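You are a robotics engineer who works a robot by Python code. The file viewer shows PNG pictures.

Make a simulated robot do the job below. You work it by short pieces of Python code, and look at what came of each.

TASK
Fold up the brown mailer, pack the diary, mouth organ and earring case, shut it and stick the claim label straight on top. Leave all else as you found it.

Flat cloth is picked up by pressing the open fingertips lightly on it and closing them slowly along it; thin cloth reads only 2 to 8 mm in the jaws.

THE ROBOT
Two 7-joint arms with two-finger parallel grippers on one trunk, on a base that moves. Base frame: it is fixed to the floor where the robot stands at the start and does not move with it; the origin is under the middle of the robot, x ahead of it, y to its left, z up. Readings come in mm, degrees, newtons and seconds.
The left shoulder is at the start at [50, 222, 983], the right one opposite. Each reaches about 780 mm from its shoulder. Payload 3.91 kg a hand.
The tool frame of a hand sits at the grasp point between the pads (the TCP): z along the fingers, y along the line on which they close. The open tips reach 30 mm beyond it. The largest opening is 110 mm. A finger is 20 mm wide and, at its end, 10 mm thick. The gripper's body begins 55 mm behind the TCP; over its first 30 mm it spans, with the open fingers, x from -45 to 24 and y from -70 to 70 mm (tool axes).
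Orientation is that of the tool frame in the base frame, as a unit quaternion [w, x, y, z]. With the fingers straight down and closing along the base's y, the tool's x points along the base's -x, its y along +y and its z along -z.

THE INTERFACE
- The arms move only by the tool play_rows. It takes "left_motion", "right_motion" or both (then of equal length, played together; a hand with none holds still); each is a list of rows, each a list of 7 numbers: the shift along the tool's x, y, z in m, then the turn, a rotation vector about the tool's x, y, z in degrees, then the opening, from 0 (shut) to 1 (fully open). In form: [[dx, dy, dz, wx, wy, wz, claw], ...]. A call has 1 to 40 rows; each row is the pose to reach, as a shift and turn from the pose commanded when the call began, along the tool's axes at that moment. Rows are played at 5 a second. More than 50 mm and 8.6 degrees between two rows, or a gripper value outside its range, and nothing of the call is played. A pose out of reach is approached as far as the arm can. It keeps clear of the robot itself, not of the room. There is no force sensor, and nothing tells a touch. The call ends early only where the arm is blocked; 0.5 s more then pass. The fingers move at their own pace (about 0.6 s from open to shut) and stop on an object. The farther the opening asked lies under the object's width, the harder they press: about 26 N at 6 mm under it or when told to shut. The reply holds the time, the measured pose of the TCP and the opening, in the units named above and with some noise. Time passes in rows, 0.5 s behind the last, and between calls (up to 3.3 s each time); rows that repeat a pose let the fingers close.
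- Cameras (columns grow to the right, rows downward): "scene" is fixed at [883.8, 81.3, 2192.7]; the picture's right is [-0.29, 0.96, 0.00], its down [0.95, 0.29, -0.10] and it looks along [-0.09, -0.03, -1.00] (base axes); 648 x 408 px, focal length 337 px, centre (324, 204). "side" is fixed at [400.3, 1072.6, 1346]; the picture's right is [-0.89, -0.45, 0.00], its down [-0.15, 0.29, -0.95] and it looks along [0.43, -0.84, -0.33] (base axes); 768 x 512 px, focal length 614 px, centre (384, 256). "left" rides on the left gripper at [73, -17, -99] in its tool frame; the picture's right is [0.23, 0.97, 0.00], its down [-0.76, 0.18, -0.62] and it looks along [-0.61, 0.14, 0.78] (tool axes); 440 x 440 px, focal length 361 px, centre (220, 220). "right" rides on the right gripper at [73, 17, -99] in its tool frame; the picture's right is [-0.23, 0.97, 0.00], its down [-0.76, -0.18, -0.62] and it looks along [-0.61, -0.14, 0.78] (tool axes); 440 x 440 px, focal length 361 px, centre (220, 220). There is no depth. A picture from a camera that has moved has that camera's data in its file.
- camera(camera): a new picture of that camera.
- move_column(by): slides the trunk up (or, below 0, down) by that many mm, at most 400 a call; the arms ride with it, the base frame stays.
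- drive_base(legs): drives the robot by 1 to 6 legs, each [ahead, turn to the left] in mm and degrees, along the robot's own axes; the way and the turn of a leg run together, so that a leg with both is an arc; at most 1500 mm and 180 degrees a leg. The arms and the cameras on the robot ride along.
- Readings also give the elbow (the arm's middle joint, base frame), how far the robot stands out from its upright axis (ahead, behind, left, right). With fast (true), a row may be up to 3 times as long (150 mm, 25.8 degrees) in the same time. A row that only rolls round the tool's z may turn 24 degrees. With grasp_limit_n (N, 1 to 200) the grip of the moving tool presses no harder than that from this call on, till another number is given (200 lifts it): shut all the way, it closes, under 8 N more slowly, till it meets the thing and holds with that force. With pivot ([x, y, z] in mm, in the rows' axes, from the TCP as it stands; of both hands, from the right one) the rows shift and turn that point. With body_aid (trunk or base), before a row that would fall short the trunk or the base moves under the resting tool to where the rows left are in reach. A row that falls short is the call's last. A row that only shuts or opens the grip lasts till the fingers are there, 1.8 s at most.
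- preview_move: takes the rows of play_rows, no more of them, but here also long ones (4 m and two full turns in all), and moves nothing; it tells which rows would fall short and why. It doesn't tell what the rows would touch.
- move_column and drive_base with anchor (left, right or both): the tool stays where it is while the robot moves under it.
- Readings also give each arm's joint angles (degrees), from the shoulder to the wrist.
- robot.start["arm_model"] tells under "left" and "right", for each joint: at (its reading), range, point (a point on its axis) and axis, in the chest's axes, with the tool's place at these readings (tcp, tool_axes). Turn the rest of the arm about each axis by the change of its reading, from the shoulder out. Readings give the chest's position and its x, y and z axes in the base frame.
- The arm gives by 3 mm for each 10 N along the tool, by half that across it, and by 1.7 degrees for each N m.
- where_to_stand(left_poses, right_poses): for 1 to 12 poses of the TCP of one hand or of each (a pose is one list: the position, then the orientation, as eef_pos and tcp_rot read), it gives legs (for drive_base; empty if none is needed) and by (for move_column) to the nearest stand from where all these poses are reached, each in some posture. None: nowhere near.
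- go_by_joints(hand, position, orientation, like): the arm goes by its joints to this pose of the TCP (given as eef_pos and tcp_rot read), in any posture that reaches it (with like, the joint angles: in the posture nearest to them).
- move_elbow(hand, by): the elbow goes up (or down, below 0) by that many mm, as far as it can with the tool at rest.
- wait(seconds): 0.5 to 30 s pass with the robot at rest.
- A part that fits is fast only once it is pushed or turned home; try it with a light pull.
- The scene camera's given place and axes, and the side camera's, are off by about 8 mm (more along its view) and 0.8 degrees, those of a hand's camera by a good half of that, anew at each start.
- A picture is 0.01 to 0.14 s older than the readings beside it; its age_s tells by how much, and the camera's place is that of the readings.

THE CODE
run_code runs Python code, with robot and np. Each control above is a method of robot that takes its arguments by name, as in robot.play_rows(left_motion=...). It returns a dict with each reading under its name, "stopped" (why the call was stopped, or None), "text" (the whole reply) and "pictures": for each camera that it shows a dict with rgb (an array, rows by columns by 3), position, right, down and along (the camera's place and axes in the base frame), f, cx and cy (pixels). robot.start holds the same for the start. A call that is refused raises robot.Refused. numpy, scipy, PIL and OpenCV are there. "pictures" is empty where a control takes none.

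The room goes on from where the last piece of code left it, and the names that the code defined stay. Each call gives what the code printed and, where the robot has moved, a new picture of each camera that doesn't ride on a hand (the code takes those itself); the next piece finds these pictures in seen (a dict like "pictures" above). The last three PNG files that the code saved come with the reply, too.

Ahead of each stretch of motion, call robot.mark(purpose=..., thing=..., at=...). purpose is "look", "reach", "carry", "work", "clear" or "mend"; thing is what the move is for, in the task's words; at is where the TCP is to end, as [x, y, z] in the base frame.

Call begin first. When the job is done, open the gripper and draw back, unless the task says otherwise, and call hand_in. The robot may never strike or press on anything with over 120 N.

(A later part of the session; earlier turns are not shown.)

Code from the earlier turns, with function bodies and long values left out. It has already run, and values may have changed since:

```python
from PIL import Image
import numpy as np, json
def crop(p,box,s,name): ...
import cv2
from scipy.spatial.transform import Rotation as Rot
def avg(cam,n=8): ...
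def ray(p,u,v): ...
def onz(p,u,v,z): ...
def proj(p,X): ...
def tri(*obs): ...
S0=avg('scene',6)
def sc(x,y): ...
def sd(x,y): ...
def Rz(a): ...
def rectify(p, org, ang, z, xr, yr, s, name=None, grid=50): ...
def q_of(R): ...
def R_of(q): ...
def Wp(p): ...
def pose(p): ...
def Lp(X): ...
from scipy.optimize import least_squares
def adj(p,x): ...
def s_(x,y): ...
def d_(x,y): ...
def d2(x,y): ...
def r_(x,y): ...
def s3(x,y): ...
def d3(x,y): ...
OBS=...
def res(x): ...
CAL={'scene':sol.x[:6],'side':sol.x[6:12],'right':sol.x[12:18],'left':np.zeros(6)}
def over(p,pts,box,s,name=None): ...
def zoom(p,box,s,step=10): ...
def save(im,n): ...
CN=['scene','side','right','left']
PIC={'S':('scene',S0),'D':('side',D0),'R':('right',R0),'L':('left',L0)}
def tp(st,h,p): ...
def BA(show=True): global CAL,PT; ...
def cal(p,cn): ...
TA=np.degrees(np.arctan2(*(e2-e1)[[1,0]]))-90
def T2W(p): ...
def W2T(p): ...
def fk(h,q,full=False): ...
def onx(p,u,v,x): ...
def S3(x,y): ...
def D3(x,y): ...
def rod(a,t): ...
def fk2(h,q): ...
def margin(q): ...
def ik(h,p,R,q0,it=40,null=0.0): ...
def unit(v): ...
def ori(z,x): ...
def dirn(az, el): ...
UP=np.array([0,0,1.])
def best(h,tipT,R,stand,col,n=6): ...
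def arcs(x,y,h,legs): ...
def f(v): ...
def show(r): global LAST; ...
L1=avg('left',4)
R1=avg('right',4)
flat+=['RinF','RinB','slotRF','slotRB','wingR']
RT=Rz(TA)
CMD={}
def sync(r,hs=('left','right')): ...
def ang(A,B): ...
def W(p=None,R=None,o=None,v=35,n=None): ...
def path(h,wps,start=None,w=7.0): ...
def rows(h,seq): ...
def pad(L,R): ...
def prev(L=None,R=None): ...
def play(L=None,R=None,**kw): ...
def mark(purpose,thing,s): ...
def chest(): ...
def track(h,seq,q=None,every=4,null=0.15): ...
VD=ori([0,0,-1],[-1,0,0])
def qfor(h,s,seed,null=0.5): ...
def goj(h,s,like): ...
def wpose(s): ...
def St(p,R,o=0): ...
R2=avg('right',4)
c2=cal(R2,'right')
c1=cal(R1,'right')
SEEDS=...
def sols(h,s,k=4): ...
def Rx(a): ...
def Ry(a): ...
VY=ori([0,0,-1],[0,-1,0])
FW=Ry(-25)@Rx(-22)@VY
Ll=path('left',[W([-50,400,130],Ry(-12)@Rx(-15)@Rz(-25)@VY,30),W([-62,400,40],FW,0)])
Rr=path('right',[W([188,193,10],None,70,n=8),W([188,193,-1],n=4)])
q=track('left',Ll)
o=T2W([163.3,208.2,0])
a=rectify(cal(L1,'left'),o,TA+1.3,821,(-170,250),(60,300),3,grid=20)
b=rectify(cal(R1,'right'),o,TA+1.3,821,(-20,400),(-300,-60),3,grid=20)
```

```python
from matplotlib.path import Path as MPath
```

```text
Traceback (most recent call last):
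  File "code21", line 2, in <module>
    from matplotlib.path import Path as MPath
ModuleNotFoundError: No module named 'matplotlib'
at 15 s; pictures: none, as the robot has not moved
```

```python
def Hm(R=np.eye(3),t=(0,0,0)):
    M=np.eye(4);M[:3,:3]=R;M[:3,3]=t;return M
# each panel: local u away from hinge, v along hinge, n inner side
def mir(pts): return pts+[(u,-v) for u,v in pts[::-1]]
EAR=[(0,2.5),(74,2.5),(77,6),(77,58),(52,70),(0,73)]
WING=[(0,2),(12,3),(28,13),(45,33),(58,53),(67,70),(67,130),(0,153)]
POLY={'base':mir([(-82,126.5),(82,126.5)]),'front':mir([(0,123.5),(75,123.5)]),'back':mir([(0,123.5),(75.5,123.5)]),
'lid':mir([(0,114.5),(159,114.5)]),'flap':mir([(0,111),(55,111),(65,105),(69.5,94)]),
'eFL':[(u,v) for u,v in EAR],'eFR':[(u,-v) for u,v in EAR],'eBL':[(u,-v) for u,v in EAR],'eBR':[(u,v) for u,v in EAR],
'wL':[(u,-v) for u,v in WING],'wR':[(u,v) for u,v in WING]}
for s in 'LR':
    POLY['out'+s]=mir([(0,82.5),(75,82.5)]);POLY['sp'+s]=mir([(0,79.5),(6.5,79.5)]);POLY['in'+s]=mir([(0,79),(73.5,76.5)])
TREE={'front':('base',(-82,0),180),'back':('base',(82,0),0),'lid':('back',(75.5,0),0),'flap':('lid',(159,0),0),
'eFL':('front',(0,-123.5),-90),'eFR':('front',(0,123.5),90),'eBL':('back',(0,123.5),90),'eBR':('back',(0,-123.5),-90),
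'wL':('lid',(0,114.5),90),'wR':('lid',(0,-114.5),-90),
'outL':('base',(0,126.5),90),'spL':('outL',(75,0),0),'inL':('spL',(6.5,0),0),'outR':('base',(0,-126.5),-90),'spR':('outR',(75,0),0),'inR':('spR',(6.5,0),0)}
BX=dict(x=163.3,y=208.2,z=1.0,yaw=1.3,tilt=0.,**{k:0. for k in TREE})
EDGE=3.5
def frames(b):
    B=Hm(Rz(b['yaw']),(b['x'],b['y'],b['z']))
    if b['tilt']: B=Hm(t=(EDGE,0,0))@Hm(Ry(-b['tilt']))@Hm(t=(-EDGE,0,0))@B
    F={'base':B}
    for k,(par,t,a) in TREE.items(): F[k]=F[par]@Hm(Rz(a),(t[0],t[1],0))@Hm(Ry(-b[k]))
    return F
def pp(b,k,u,v,n=0): return (frames(b)[k]@[u,v,n,1])[:3]
def Bp(p,b=None): return pp(b or BX,'base',*p)
SAMP={}
for k,pl in POLY.items():
    pl=np.array(pl,np.float32);lo=pl.min(0);hi=pl.max(0)
    g=[(u,v) for u in np.arange(lo[0],hi[0],5) for v in np.arange(lo[1],hi[1],5) if cv2.pointPolygonTest(pl,(float(u),float(v)),False)>=0]
    for a,b_ in zip(pl,np.roll(pl,1,0)):
        n=int(np.linalg.norm(a-b_)/3)+1;g+=[tuple(a+(b_-a)*i/n) for i in range(n)]
    SAMP[k]=np.c_[np.array(g),np.zeros(len(g)),np.ones(len(g))]
def boxes(h,o):
    s=-1 if h=='left' else 1;w=max(62,o/2+15)
    return {'tip+':((-10,o/2,3),(10,o/2+10,30)),'tip-':((-10,-o/2-10,3),(10,-o/2,30)),'fin+':((-13,o/2,-55),(13,o/2+15,3)),'fin-':((-13,-o/2-15,-55),(13,-o/2,3)),
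    'body':((-26,-w,-110),(24,w,-55)),'motor':((-45,-20,-105),(-24,20,-55)),'cam':((60,19*s-18,-130),(102,19*s+18,-88)),'brk':((24,19*s-10,-145),(85,19*s+6,-112)),'wrist':((-38,-38,-228),(38,38,-110))}
def bdist(P,bx):
    lo,hi=np.array(bx[0],float),np.array(bx[1],float);d=np.maximum(lo-P,P-hi)
    return np.linalg.norm(np.maximum(d,0),axis=1)+np.minimum(d.max(1),0)
def hpts(h,s,step=8):
    out={}
    for k,(lo,hi) in boxes(h,s['o']).items():
        g=np.stack(np.meshgrid(*[np.linspace(a,b,max(2,int((b-a)/step)+1)) for a,b in zip(lo,hi)]),-1).reshape(-1,3)
        out[k]=(g-[0,0,30])@s['R'].T+s['p']
    return out
def clear(h,s,b=None,other=None,thr=6,extra=None):
    res=[];bx=boxes(h,s['o']);objs={}
    if b is not None:
        for k,M in frames(b).items(): objs[k]=(SAMP[k]@M.T)[:,:3]
    if other is not None:
        for k,P in hpts('left' if h=='right' else 'right',other).items(): objs['O.'+k]=P
    if extra: objs.update(extra)
    for k,P in objs.items():
        Q=(P-s['p'])@s['R']+[0,0,30]
        for n,x in bx.items():
            d=bdist(Q,x).min()
            if d<(thr if k[:2]!='O.' else thr+10): res.append(f'{n}/{k}:{d:.0f}')
    for n,P in hpts(h,s).items():
        d=np.maximum(P[:,2],EDGE-P[:,0]).min()
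        if d<thr: res.append(f'{n}/table:{d:.0f}')
    return ' '.join(res)
def draw(p,b,box=None,s=3,hands=(),col=(255,0,0),keys=None):
    box=box or (0,0,p['rgb'].shape[1],p['rgb'].shape[0])
    im=Image.fromarray(p['rgb']).crop(box);im=np.array(im.resize((im.width*s,im.height*s),Image.BICUBIC))
    def seg(A,B,c):
        X=T2W(np.linspace(A,B,12));ok=(X-p['position'])@p['along']>15;uv=((proj(p,X)-box[:2])*s)
        for i in range(11):
            if ok[i] and ok[i+1] and np.abs(uv[i:i+2]).max()<1e4: cv2.line(im,tuple(int(a) for a in uv[i]),tuple(int(a) for a in uv[i+1]),c,1,cv2.LINE_AA)
    if b:
      for k,M in frames(b).items():
        if keys and k not in keys: continue
        P=[(M@[u,v,0,1])[:3] for u,v in POLY[k]]
        for A,B in zip(P,P[1:]+P[:1]): seg(A,B,col)
    return im
HOLD=St([128+25,253-15,0],VD,70)
b=dict(BX,x=128,y=253,yaw=0)
FW=Ry(-25)@VY;sdir=-FW[:,2]
def fw_state(phi,e,b,y=85):
    E=pp(dict(b,front=phi),'front',75,-y,-1)
    return St(E-e*sdir-10*np.array([np.cos(np.radians(25)),0,np.sin(np.radians(25))]),FW,0)
def fw_push(phi,r,b,y=85):
    E=pp(dict(b,front=phi),'front',r,-y,-1)
    return St(E-9*np.array([np.cos(np.radians(25)),0,np.sin(np.radians(25))]),FW,0)
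SS=[(0,fw_state(-12,10,b)),(0,fw_state(0,19,b)),(15,fw_state(15,17,b)),(30,fw_state(30,16,b)),(50,fw_state(50,18,b)),(65,fw_push(65,55,b)),(90,fw_push(90,55,b)),(115,fw_push(115,55,b))]
for phi,s in SS: print(phi,s['p'],clear('left',s,dict(b,front=phi),HOLD))
Ll=path('left',[W([-30,338,130],Ry(-8)@Rz(-30)@VY,30),W([-62,338,10],FW,0)])
Rr=path('right',[W([188,193,10],None,70,n=8),W([188,193,-1],n=4)])
q=track('left',Ll);track('left',[s for _,s in SS],q,1)
prev(Ll+[s for _,s in SS],Rr)
```

```text
0 [-32.  338.  -28.9] tip-/front:5 fin-/front:1
0 [-30.  338.  -21.4] tip-/front:0
15 [-28.6 338.   -0.2] tip-/front:1
30 [-21.8 338.   18.9] tip-/front:1
50 [ -4.4 338.   37.3] tip-/front:1
65 [ 13.7 338.   46.6] tip-/front:0
90 [ 36.8 338.   52.2] tip-/front:0
115 [ 60.2 338.   47.5] tip-/front:1 cam/O.cam:12
  left 3 [ 115.   19. -103.  118.  -73.   75.  -58.] m 26 e 0.0
  left 7 [ 109.   16. -112.  126.  -91.   68.  -18.] m 18 e 0.0
  left 11 [  94.    9. -121.  130. -122.   74.   27.] m 14 e 0.0
  left 13 [  80.    4. -128.  127. -141.   86.   47.] m 17 e 0.0
  left 0 [  76.    6. -130.  118. -145.   79.   42.] m 17 e 0.0
  left 1 [  76.    8. -128.  119. -145.   80.   40.] m 19 e 0.0
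  left 2 [  78.    9. -125.  122. -143.   82.   39.] m 21 e 0.0
  left 3 [  80.   10. -122.  124. -140.   83.   37.] m 20 e 0.0
  left 4 [  83.   12. -120.  124. -136.   82.   34.] m 20 e 0.0
  left 5 [  85.   14. -118.  122. -134.   80.   30.] m 22 e 0.0
  left 6 [  86.   15. -117.  119. -132.   78.   26.] m 25 e 0.0
  left 7 [  86.   16. -116.  115. -132.   75.   22.] m 29 e 0.0
preview 22 rows: every row is in reach
at 15 s; pictures: scene, side
```

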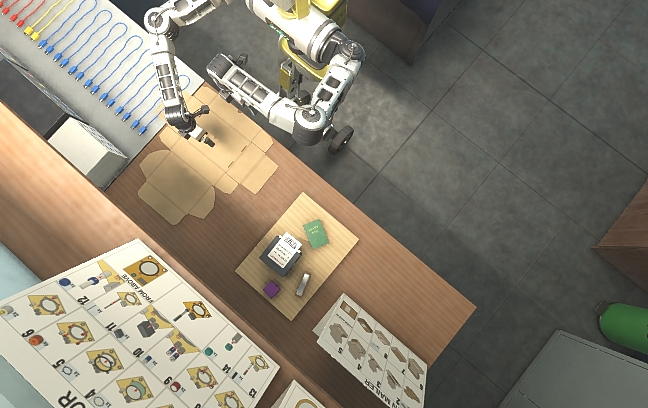

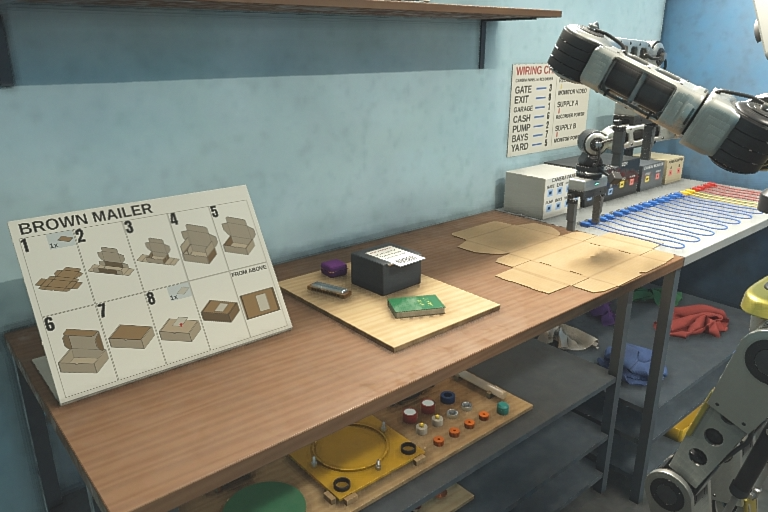

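```python
Rr=path('right',[W([194,194,10],None,70,n=9),W([194,194,-1],n=5)])
mark('reach','brown mailer',Rr[-1])
r=play(Ll,Rr)
def meas(h,n=6):
    ps=[];
    for i in range(n):
        r=robot.camera(camera=h)
        if h+'_eef_pos' not in r: return None
        R=RT.T@R_of(r[h+'_tcp_rot']);ps.append(W2T(r[h+'_eef_pos'])+30*R[:,2])
    return np.mean(ps,0),np.std(ps,0)
print(meas('right'))
def pics(n=2): 
    return {c:cal(avg(c,n),c) for c in CN}
PP=pics()
save(np.hstack([draw(PP['left'],BX,s=2),draw(PP['right'],BX,s=2)]),'a.png')
```

```text
TEXT ["left joints allow a turn about the tool's z of: [250.0, -160.0]", "right joints allow a turn about the tool's z of: [310.0, -30.0]"]
left tipT [-61.8 338.9  11.8] z [0.42, 0.0, -0.91] x [-0.0, -1.0, -0.0] open 0.0 q [87, -1, -132, 127, -137, 80, 54]
right tipT [194.5 194.8   5.4] z [0.0, 0.0, -1.0] x [-1.0, -0.02, -0.0] open 69.9 q [76, 20, -100, 65, -96, 71, -134]
t 19.4 stopped None chest [-331.5  313.7  390.8] [210.1, -230.8, -22.4] [-450.0, 32.0] [573.0, 293.0, 293.0, 374.0]
 err left [0.2 0.9 1.8] 0.2
 err right [0.5 0.8 6.4] 0.1
None
at 19 s; pictures: scene, side, a.png
```

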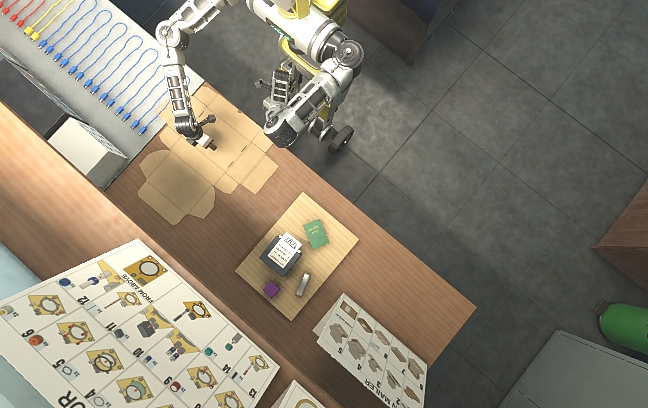

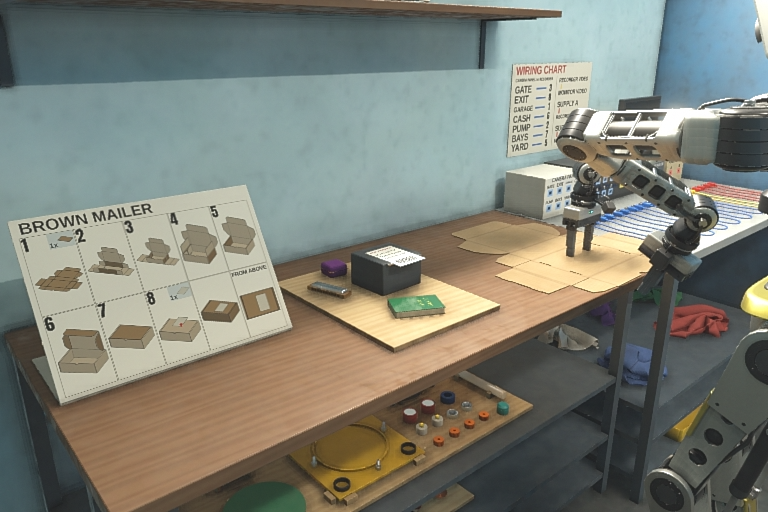

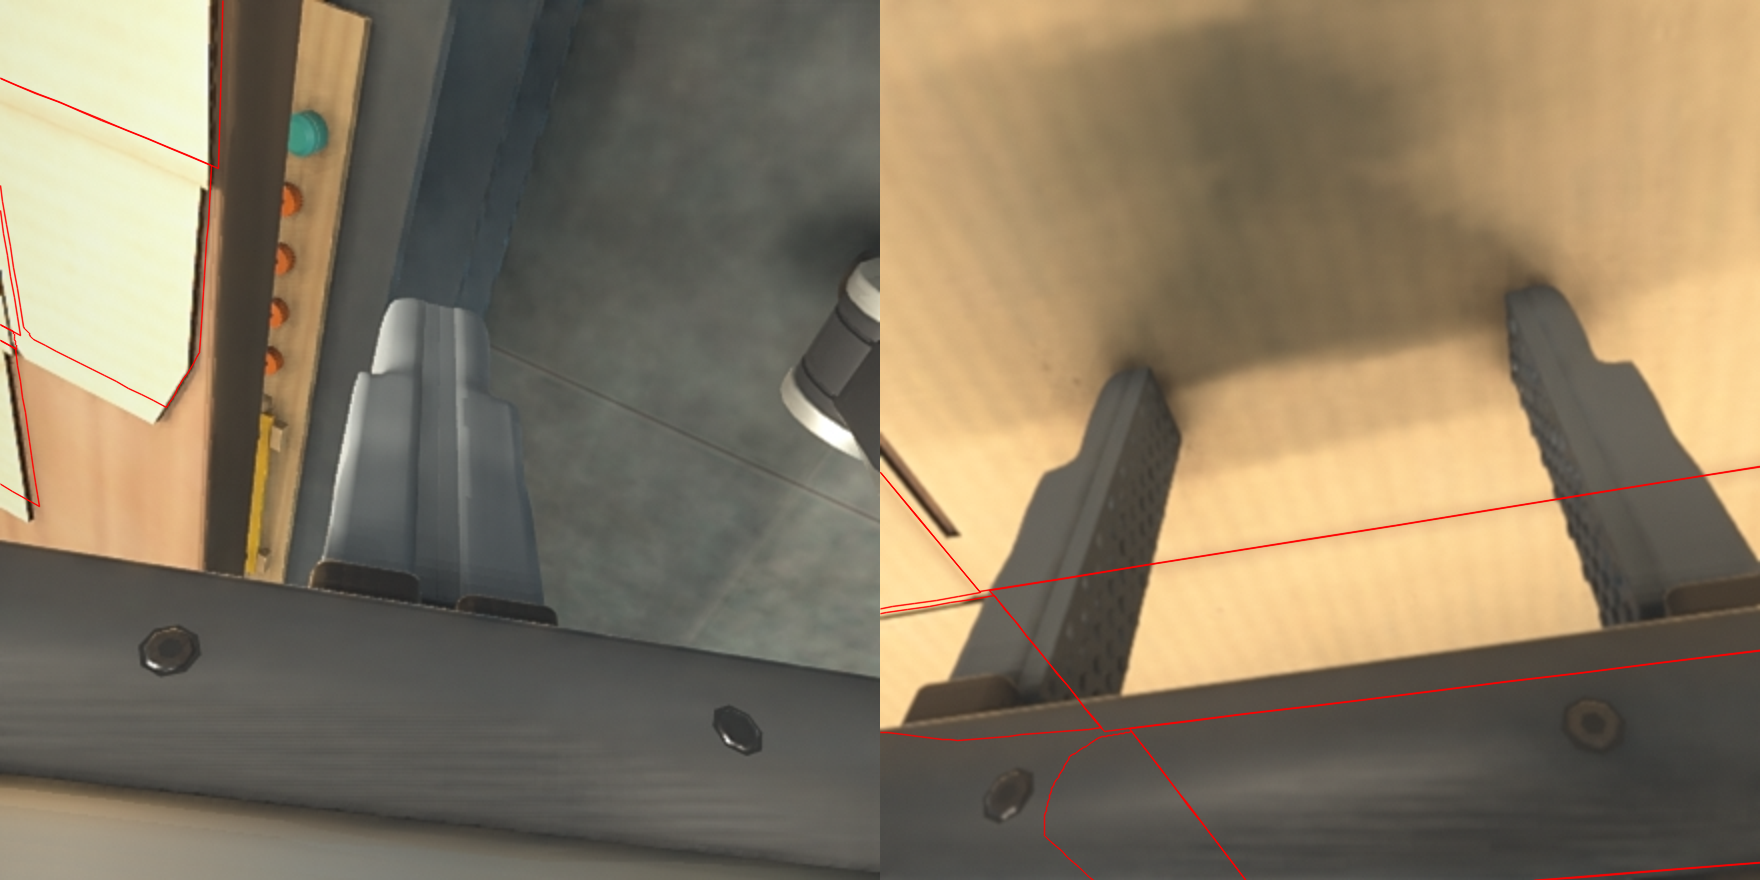

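```python
PIC['L2']=('left',avg('left',3));PIC['R2']=('right',R2);PIC['R3']=('right',avg('right',3))
OBS['earFL'].append(('L2',156.5/2,423/2));OBS['LinF'].append(('L2',28/2,521/2))
OBS['sRBend']=[('R1',1006/3,560/3),('R2',259/3,576/3),('R3',72/2,535/2)];OBS['sRBst']=[('R1',1002/3,499/3),('R2',185/3,445/3)];OBS['sRFend']=[('R1',992/3,389/3),('R2',33/3,175/3)]
flat+=['sRBend','sRBst','sRFend']
BA(False);np.set_printoptions(precision=2);print(CAL);np.set_printoptions(precision=1)
for n in ['baseFL','baseBL','baseFR','baseBR','earFL','LinF','sRBend','tc']: print(n,W2T(PT[n]),[np.round(proj(adj(PIC[c][1],CAL[PIC[c][0]]),PT[n])-[u,v],1).tolist() for c,u,v in OBS[n]])
Rr=path('right',[W([194,194,2],n=1),W([190,218,2],Rz(.7)@VD,n=4),W([160,241,2],VD,n=5)])
mark('carry','brown mailer',Rr[-1])
r=play(None,Rr)
BX.update(x=129,y=255.5,z=3.3,yaw=0)
PP=pics()
save(np.hstack([draw(PP['left'],BX,s=2),draw(PP['right'],BX,s=2)]),'a.png');save(draw(PP['scene'],BX,(110,60,310,250),5),'b.png')
```

```text
{'scene': array([-3.39,  0.59,  3.76,  0.85, -1.31, -1.11]), 'side': array([-2.41,  2.51, -7.7 ,  0.24, -0.23,  0.09]), 'right': array([-2.04, -8.34,  1.31, -0.28, -0.13, -0.03]), 'left': array([ 0.46, -2.1 , -0.2 , -0.32,  0.24, -0.47])}
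baseFL [ 75.5 334.1   3.9] [[-0.2, 0.2], [0.0, -0.5], [0.1, 0.3], [-0.0, -0.3]]
baseBL [242.  338.7   4.1] [[0.1, 0.7], [0.4, 0.0], [0.1, 0.5], [-0.1, -0.3]]
baseFR [81.5 84.3  3.9] [[-0.2, 0.2], [0.2, -0.4], [-0.1, -0.0], [0.2, -0.0]]
baseBR [247.5  88.5   4.3] [[0.1, -0.2], [-0.6, 0.3], [-0.2, -0.2]]
earFL [ 18.4 408.5   4.2] [[0.2, 0.3], [-0.2, 0.4], [0.6, -0.5], [-0.1, -0.3]]
LinF [ 79.  490.3   4.3] [[0.3, 0.3], [0.2, -0.4], [-0.0, 0.7], [-0.1, 0.3], [0.6, -0.1]]
sRBend [223.2  92.2   4.6] [[-0.0, -0.3], [-1.1, 0.5], [0.8, -0.4]]
tc [1.9 1.8 0.5] [[0.4, 0.1], [0.5, 0.1], [0.1, 0.2]]
TEXT ["right joints allow a turn about the tool's z of: [300.0, -50.0]"]
left tipT [-62.9 338.9  11.2] z [0.42, 0.0, -0.91] x [-0.0, -1.0, -0.0] open 0.0 q [87, -1, -132, 127, -137, 80, 54]
right tipT [161.4 240.8   4. ] z [0.01, -0.0, -1.0] x [-1.0, -0.0, -0.01] open 69.8 q [76, 18, -101, 73, -99, 72, -122]
t 21.8 stopped None chest [-330.3  313.3  390.9] [210.1, -230.8, -22.4] [-450.0, 32.0] [537.0, 293.0, 293.0, 362.0]
 err right [ 1.4 -0.2  2. ] 0.5
at 22 s; pictures: scene, side, a.png, b.png
```

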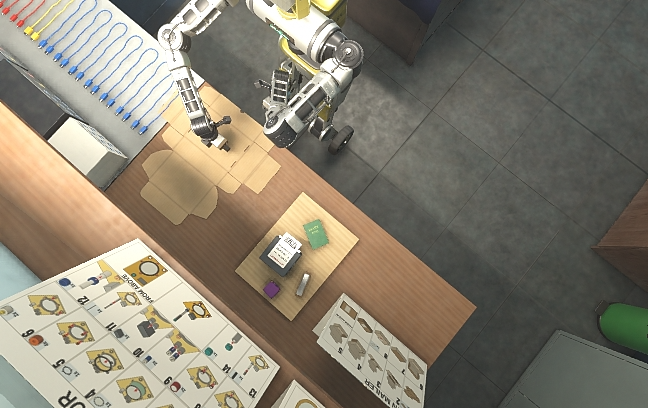

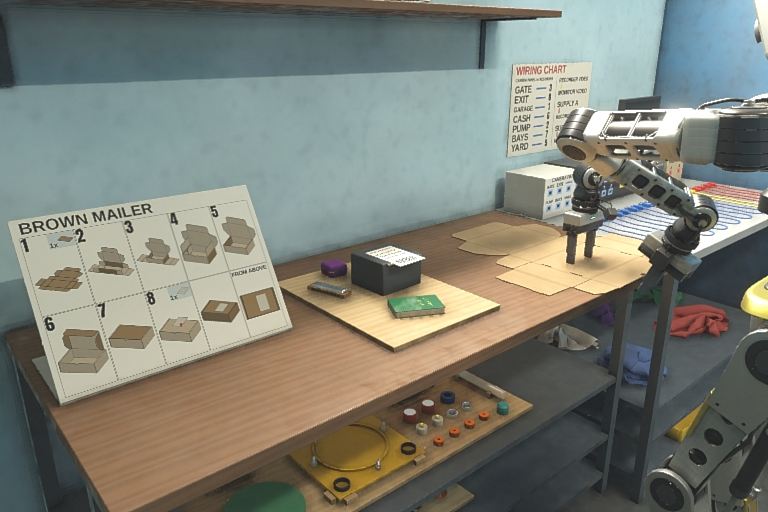

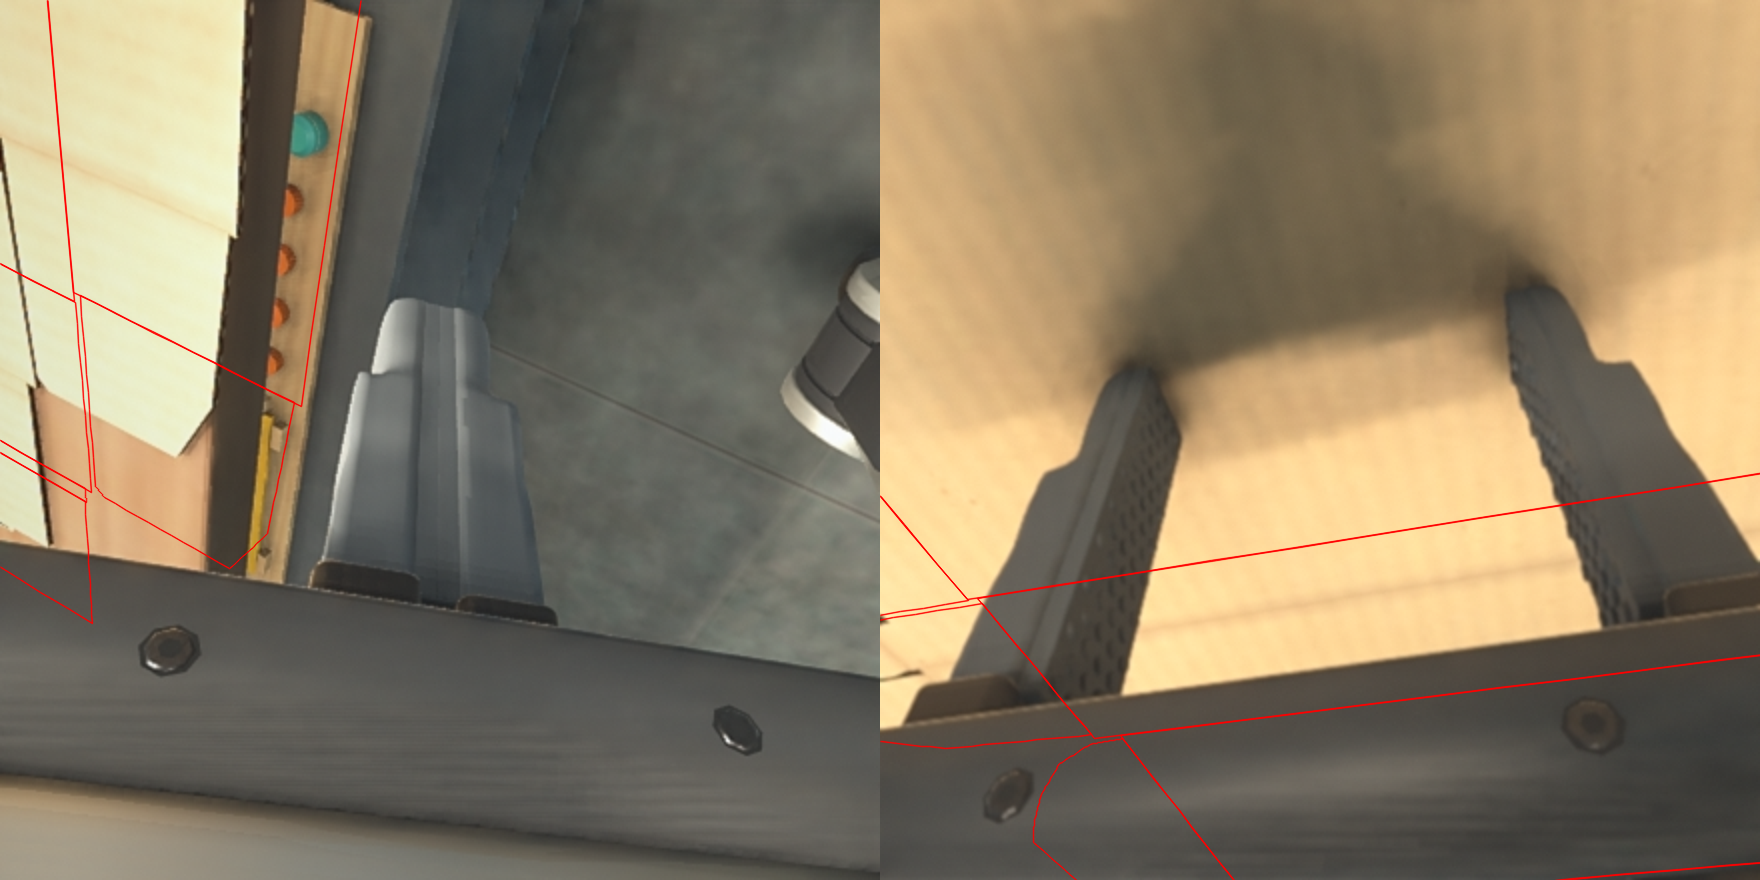

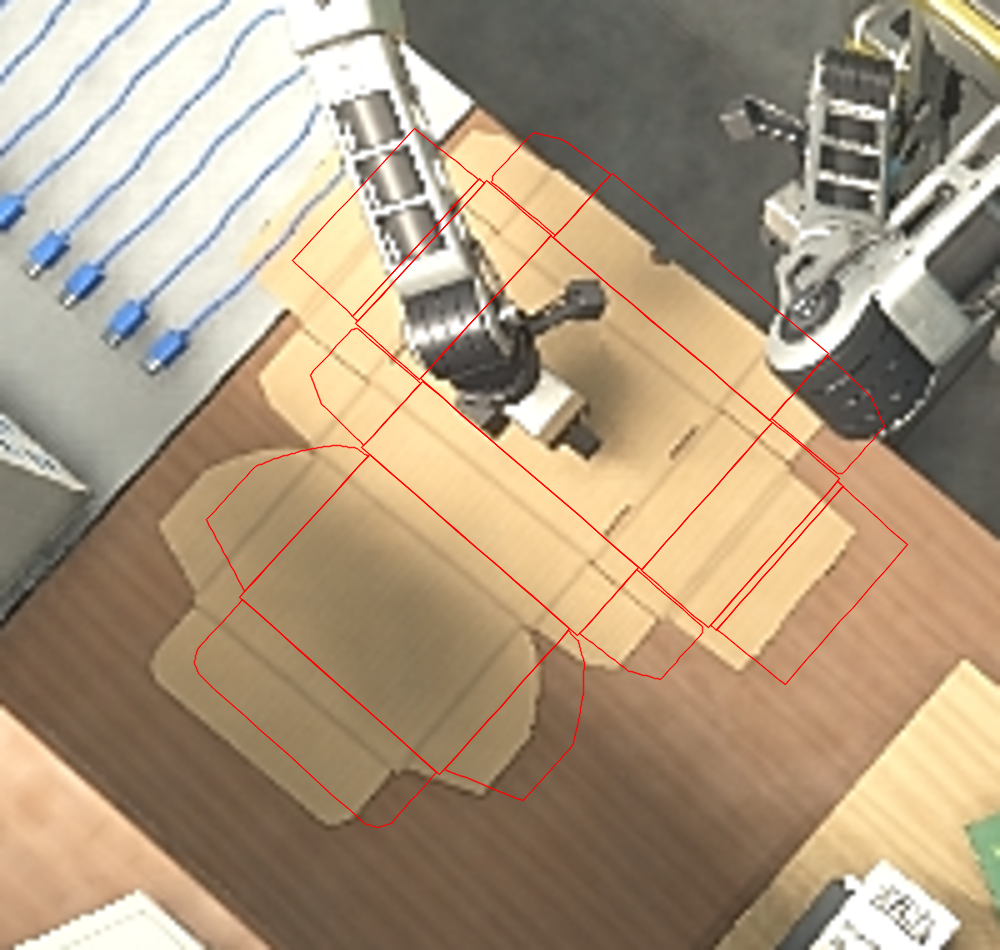

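```python
def fit(obs,keys,b=None,PPs=None):
    b=dict(b or BX);PPs=PPs or PP
    def res(x):
        bb=dict(b,**dict(zip(keys,x)));F=frames(bb)
        return np.concatenate([(proj(PPs[c],T2W((F[k]@[u,v,0.8,1])[:3]))-[px,py])*(1 if c in('scene','side') else 0.6) for c,k,u,v,px,py in obs]+[0.01*(x-[b[k] for k in keys])])
    s=least_squares(res,[b[k] for k in keys]);b.update({k:float(v) for k,v in zip(keys,s.x)})
    print({k:round(b[k],1) for k in keys},'res',s.fun[:2*len(obs)].round(1));return b
def sc5(x,y): return 110+x/5,60+y/5
BX=fit([('scene','inL',73.5,76.5,*sc5(855,530)),('scene','inL',73.5,-76.5,*sc5(742,669)),('scene','wR',67,130,*sc5(158,527)),('scene','wL',67,-130,*sc5(480,797)),
('left','eFL',77,58,177/2,457/2),('left','front',75,-123.5,237/2,237/2),('left','inL',73.5,76.5,47/2,545/2)][0:0]+
[('scene','inL',73.5,76.5,*sc5(855,530)),('scene','inL',73.5,-76.5,*sc5(742,669)),('scene','wR',67,130,*sc5(158,527)),('scene','wL',67,-130,*sc5(480,797)),
('left','eFL',77,58,177/2,457/2),('left','front',75,-123.5,237/2,237/2)],['x','y','yaw'])
print(pp(BX,'eFL',77,58),pp(BX,'inL',73.5,76.5),pp(BX,'wR',67,130))
Rr=path('right',[W([160,241,-2],n=1),W([152,257,-2],n=4)])
r=play(None,Rr)
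PP=pics()
save(np.hstack([draw(PP['left'],BX,s=2),draw(PP['right'],BX,s=2)]),'a.png');save(draw(PP['scene'],BX,(110,60,310,250),5),'b.png')
```

```text
{'x': 154.1, 'y': 220.8, 'yaw': 1.3} res [ 0.9  0.7 -0.4  1.3 -0.  -0.5  0.1  0.2  0.6 -0.1 -0.1 -0.3]
[  9.5 418.    3.3] [ 71.1 500.4   3.3] [445.7  45.9   3.3]
TEXT ["right joints allow a turn about the tool's z of: [320.0, -50.0]"]
left tipT [-63.2 338.7  11.2] z [0.42, 0.0, -0.91] x [-0.0, -1.0, -0.0] open 0.0 q [87, -1, -132, 127, -137, 80, 54]
right tipT [154.4 255.2   4.5] z [0.01, -0.0, -1.0] x [-1.0, -0.0, -0.01] open 70.0 q [76, 16, -101, 74, -100, 72, -120]
t 23.1 stopped None chest [-330.7  313.1  390.8] [210.1, -230.8, -22.4] [-450.0, 32.0] [530.0, 293.0, 293.0, 354.0]
 err right [ 2.4 -1.8  6.5] 0.5
at 23 s; pictures: scene, side, a.png, b.png
```

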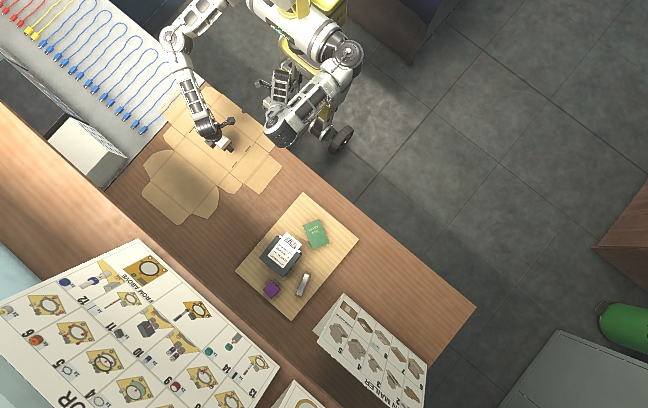

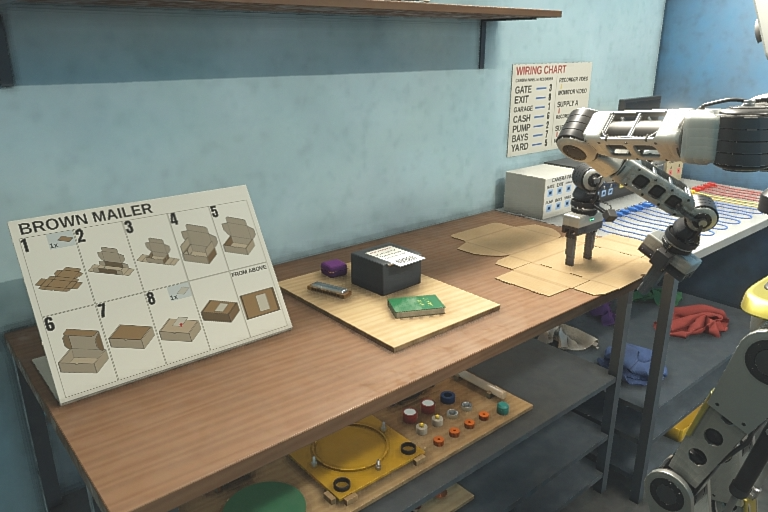

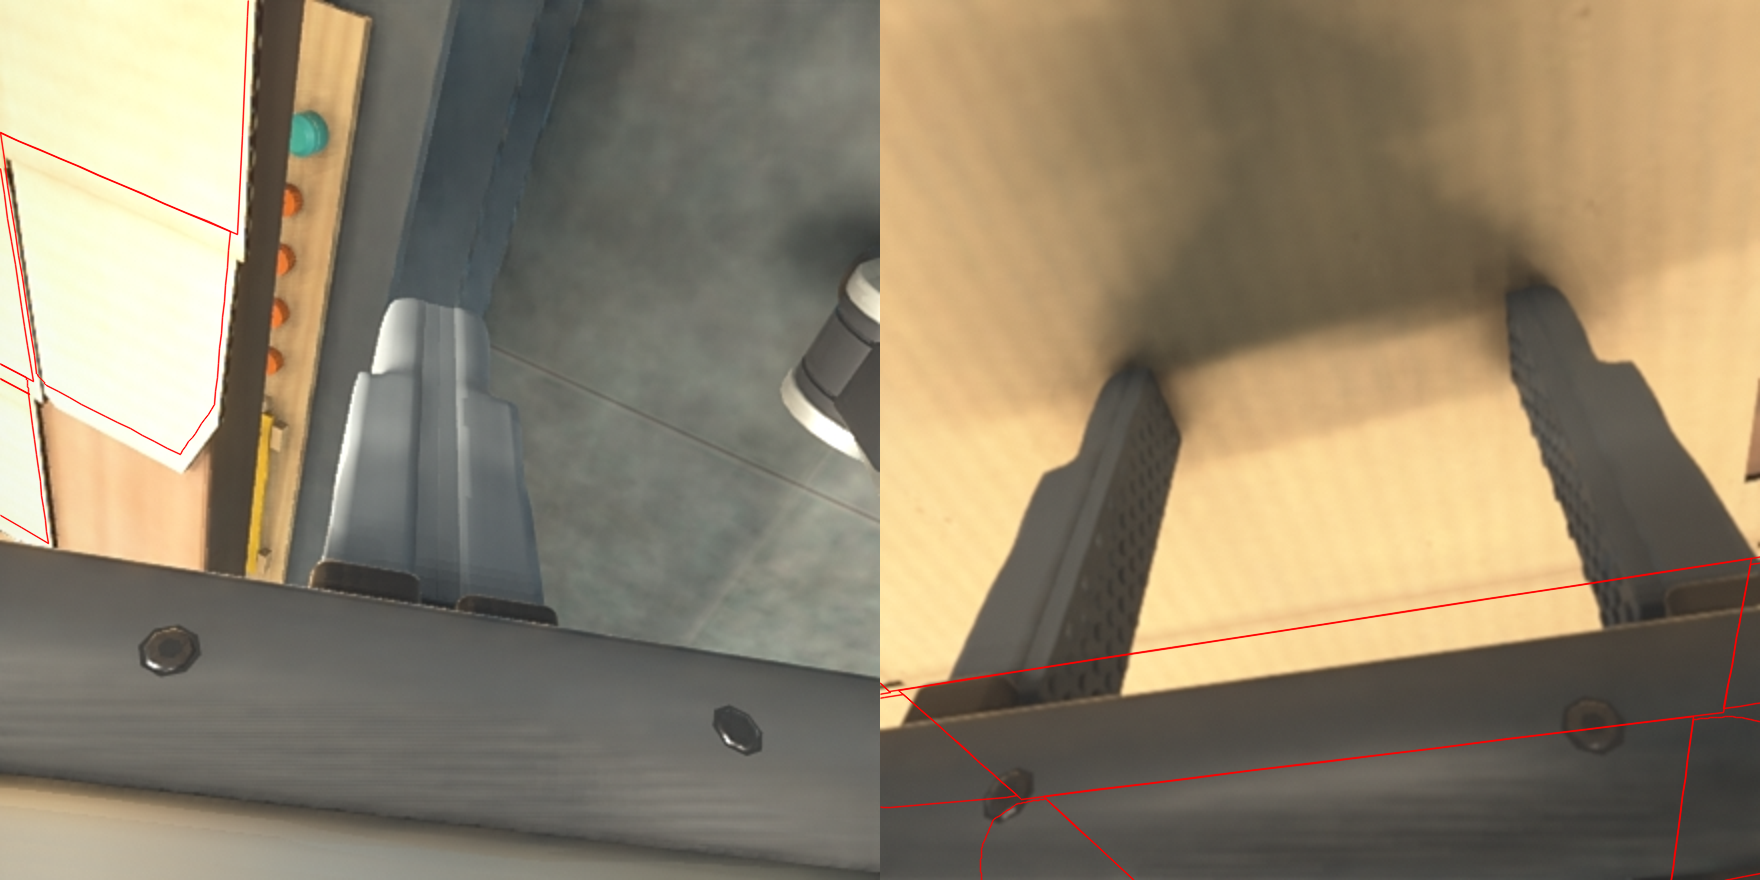

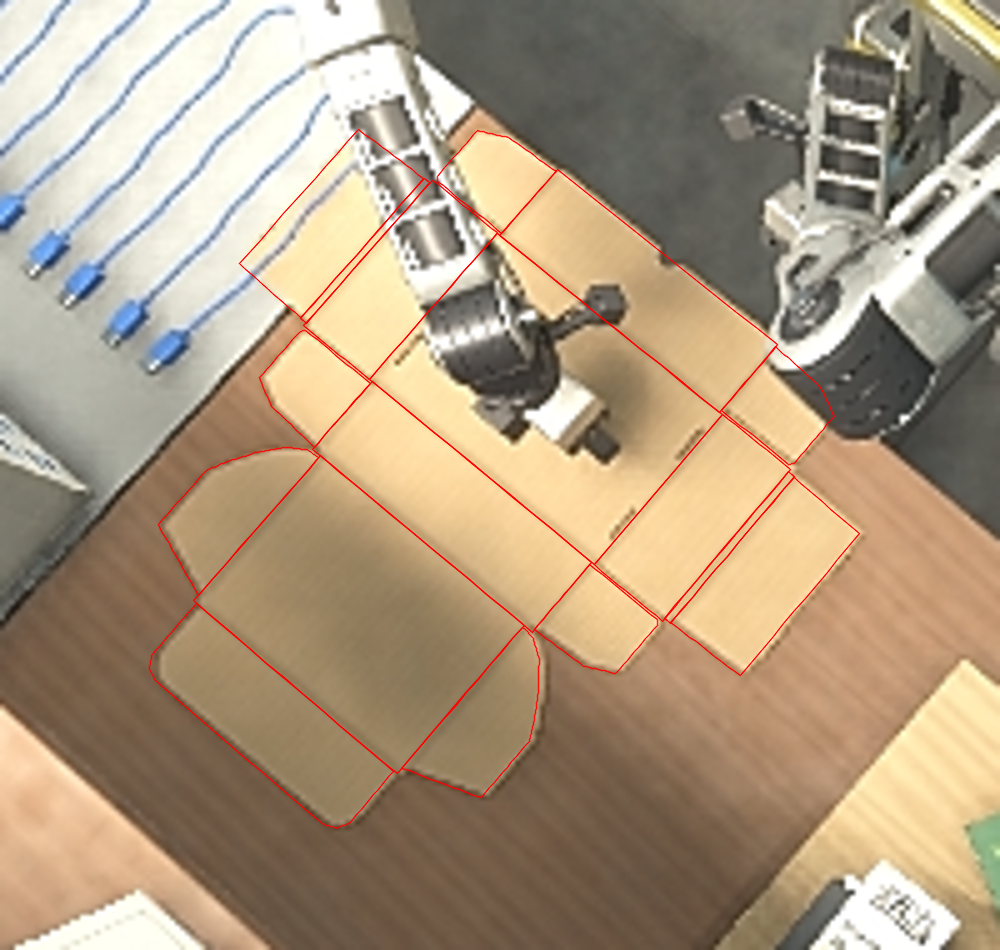

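```python
save(zoom(PP['left'],(40,60,160,260),6),'a.png')
BX=fit([('scene','wR',67,130,*sc5(161,528)),('scene','wL',67,-130,*sc5(485,799)),('left','eFL',77,58,183/2,473/2),('left','front',75,-123.5,245/2,263/2)],['x','y','yaw'])
for uv in [(245/2,263/2),(255/2,10/2),(183/2,473/2)]: print('blank',W2T(onz(PP['left'],*uv,822.2)))
for uv in [(208/2,470/2),(206/2,560/2)]: print('edge',W2T(onz(PP['left'],*uv,820.5)))
```

```text
{'x': 151.1, 'y': 226.0, 'yaw': 1.1} res [ 0.7 -0.6  0.3  0.   0.4  0.1 -0.5 -0.2]
blank [ -8.9 346.2   4.2]
blank [ -6.9 293.9   4.2]
blank [  7.5 423.7   4.2]
edge [ -0.2 419.    2.5]
edge [ -1.2 459.6   2.5]
at 23 s; pictures: a.png
```

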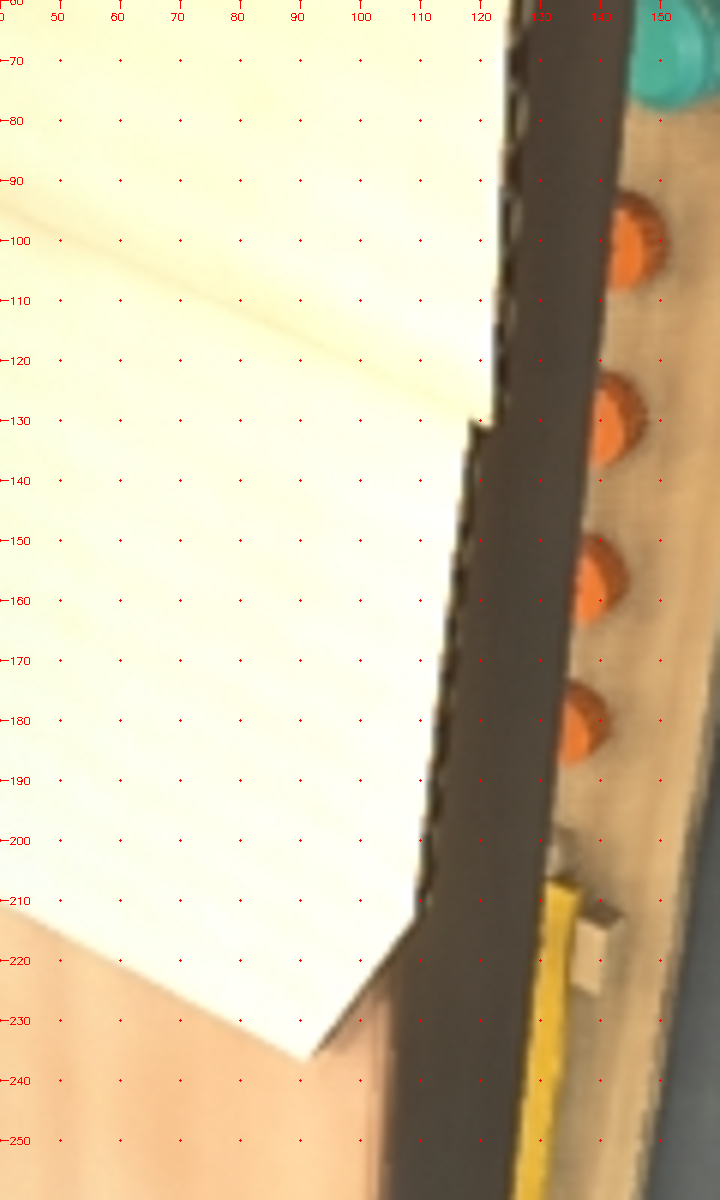

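```python
EDGE=0.;TZ=2.5
BX['z']=3.4
Rr=path('right',[W([149,258,1],n=1),W([112,262,1],n=5),W([114,260,12],n=2),W([176,208,12],n=4),W([180,205,0.5],n=3)])
Ll=path('left',[W([-58,325,-5],n=8),W([-38,318,-24],n=6)])
mark('carry','brown mailer',Rr[-1])
r=play(Ll,Rr)
BX.update(x=138,y=227.5)
PP=pics()
save(np.hstack([draw(PP['left'],BX,s=2),draw(PP['right'],BX,s=2)]),'a.png');save(draw(PP['scene'],BX,(110,60,310,250),5),'b.png')
```

```text
TEXT ["left joints allow a turn about the tool's z of: [240.0, -160.0]", "right joints allow a turn about the tool's z of: [300.0, -40.0]"]
left tipT [-37.2 317.5 -20.1] z [0.42, 0.0, -0.91] x [-0.0, -1.0, -0.0] open 0.0 q [84, -3, -133, 117, -138, 75, 49]
right tipT [180.3 204.3   5.7] z [0.0, 0.0, -1.0] x [-1.0, -0.0, -0.0] open 69.8 q [76, 21, -100, 70, -98, 71, -128]
t 26.3 stopped None chest [-330.8  313.3  391. ] [210.0, -230.8, -22.4] [-450.0, 32.0] [557.0, 293.0, 293.0, 378.0]
 err left [ 0.8 -0.5  3.9] 0.2
 err right [ 0.3 -0.7  5.2] 0.3
at 26 s; pictures: scene, side, a.png, b.png
```

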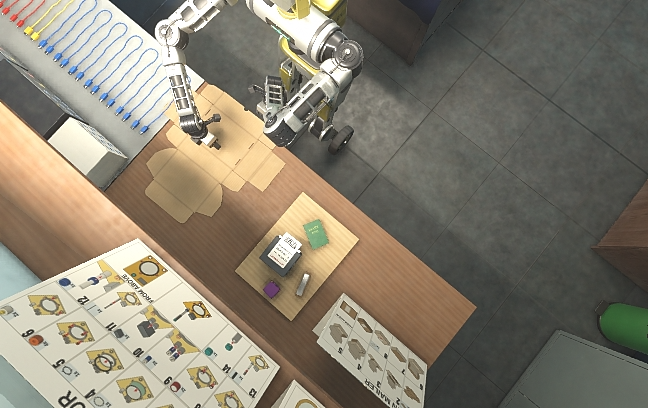

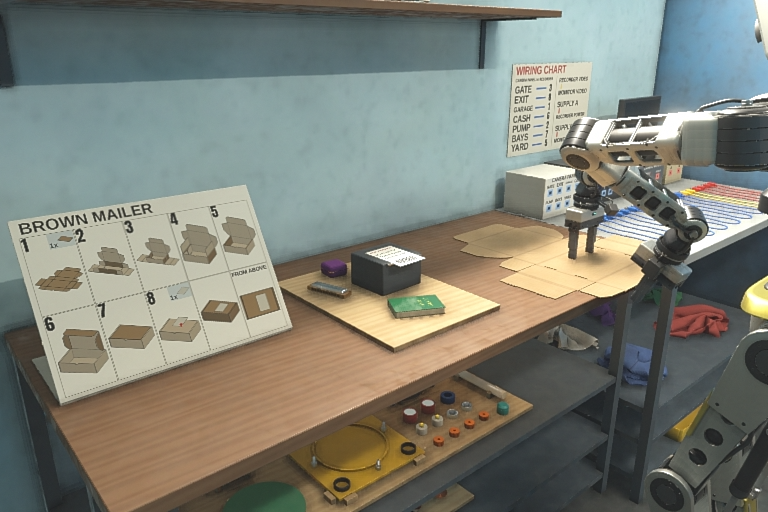

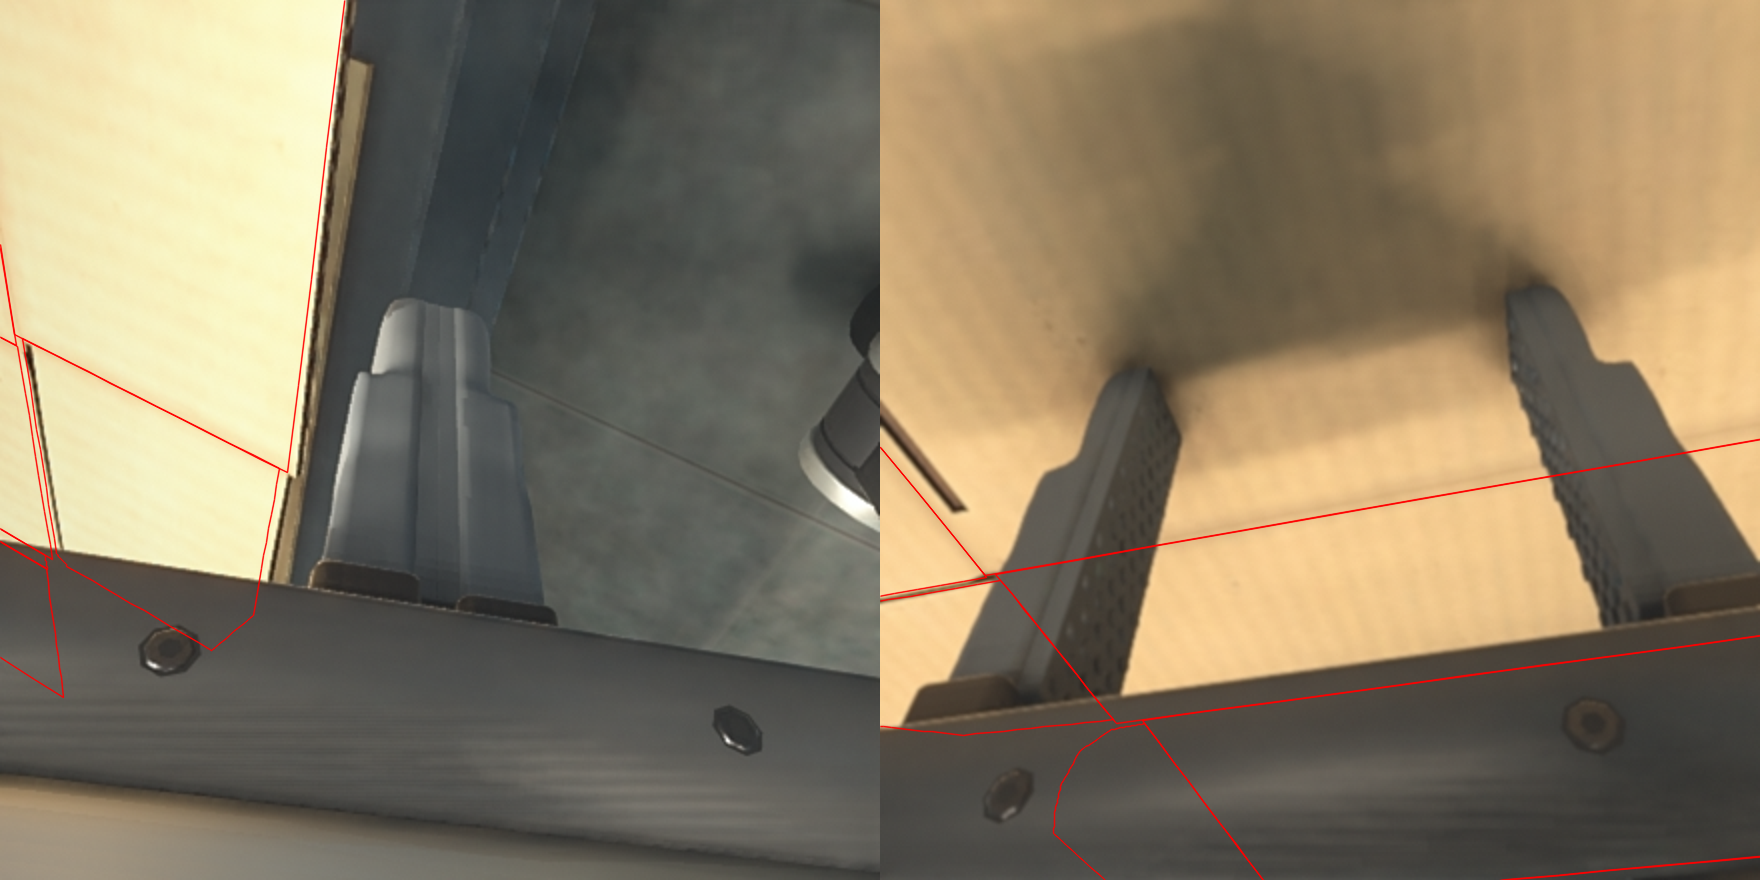

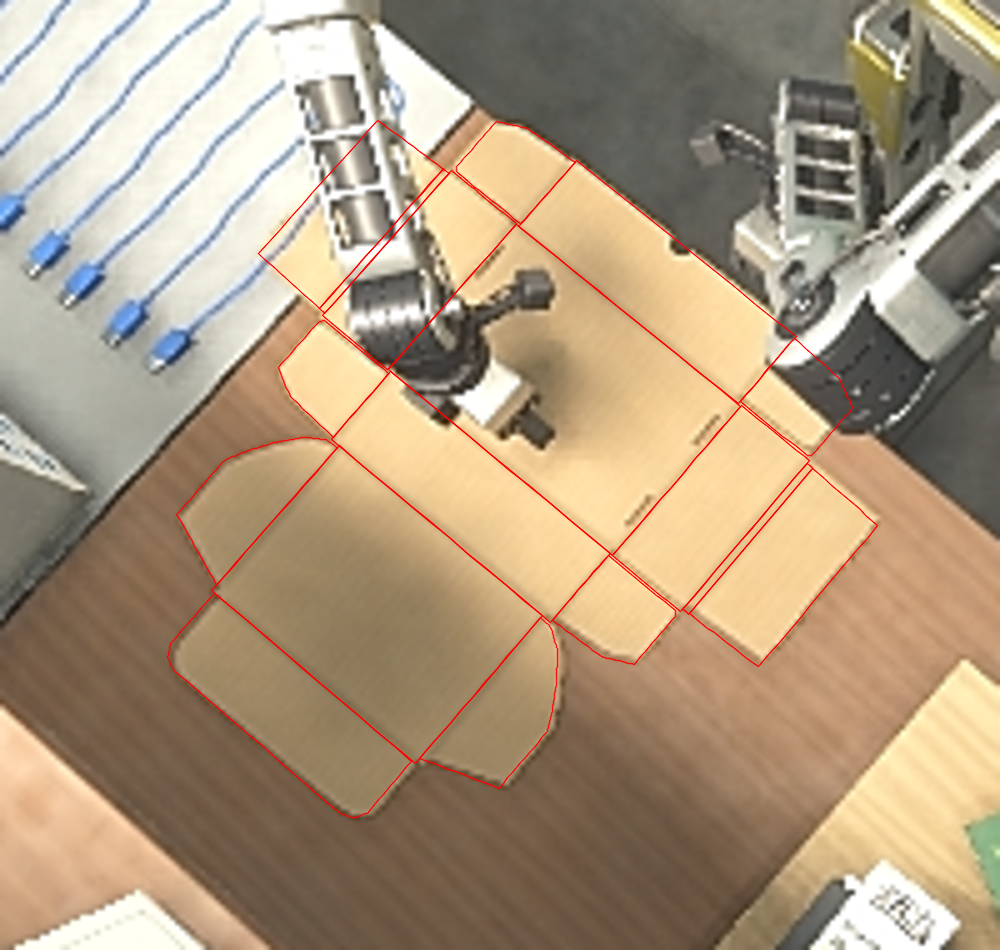

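```python
CMD['left']['p']=CMD['left']['p']+[-0.3,0.5,2.0]
BX=fit([('left','front',75,-123.5,294/2,478/2),('left','base',-83,123.5,28/2,345/2),('right','base',60.5,-120,(958-880)/2,511/2),('scene','wL',67,-130,*sc5(501,787))],['x','y','yaw'])
b=BX;yy=88
SS=[(0,fw_state(-10,11,b,yy)),(0,fw_state(0,19,b,yy)),(15,fw_state(15,18,b,yy)),(30,fw_state(30,17,b,yy)),(50,fw_state(50,19,b,yy)),(65,fw_push(65,55,b,yy)),(90,fw_push(90,56,b,yy)),(112,fw_push(112,57,b,yy))]
for phi,s in SS: print(phi,s['p'],clear('left',s,dict(b,front=phi),CMD['right']))
Ll=path('left',[W(s['p'],n=2) for _,s in SS])
mark('work','brown mailer',Ll[-1])
r=play(Ll)
BX['front']=112
PP=pics()
def views(name='a.png',b=None):
    b=b or BX
    save(np.hstack([draw(PP['left'],b,s=2),draw(PP['right'],b,s=2)]),'a.png')
    save(np.hstack([draw(PP['scene'],b,(130,50,320,240),4),draw(PP['side'],b,(470,130,720,320),4)]),'b.png')
views()
```

```text
{'x': 135.5, 'y': 227.8, 'yaw': 1.3} res [ 0.8  0.7 -1.2 -0.7  0.2 -0.2  0.2 -0.1]
0 [-26.5 312.3 -24.8] tip-/front:5 fin-/front:3
0 [-24.4 312.2 -19. ] tip-/front:0
15 [-22.6 312.3   1.3] tip-/front:0
30 [-15.7 312.5  20.4] tip-/front:1
50 [  1.6 312.8  38.8] tip-/front:1
65 [ 19.3 313.4  49. ] tip-/front:-0
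90 [ 42.4 313.9  55.6] tip-/front:1
112 [ 63.8 314.4  52.8] tip-/front:2
TEXT ["left joints allow a turn about the tool's z of: [220.0, -190.0]"]
left tipT [ 64.5 314.4  54.7] z [0.42, 0.0, -0.91] x [0.0, -1.0, -0.0] open 0.0 q [98, 5, -125, 112, -122, 65, 29]
right tipT [182.1 205.5   3.4] z [0.01, -0.0, -1.0] x [-1.0, -0.0, -0.01] open 69.9 q [76, 21, -100, 70, -98, 71, -128]
t 29.9 stopped None chest [-331.7  314.5  389. ] [210.1, -230.8, -22.4] [-450.0, 32.0] [558.0, 293.0, 301.0, 378.0]
 err left [0.7 0.  1.8] 0.3
at 30 s; pictures: scene, side, a.png, b.png
```

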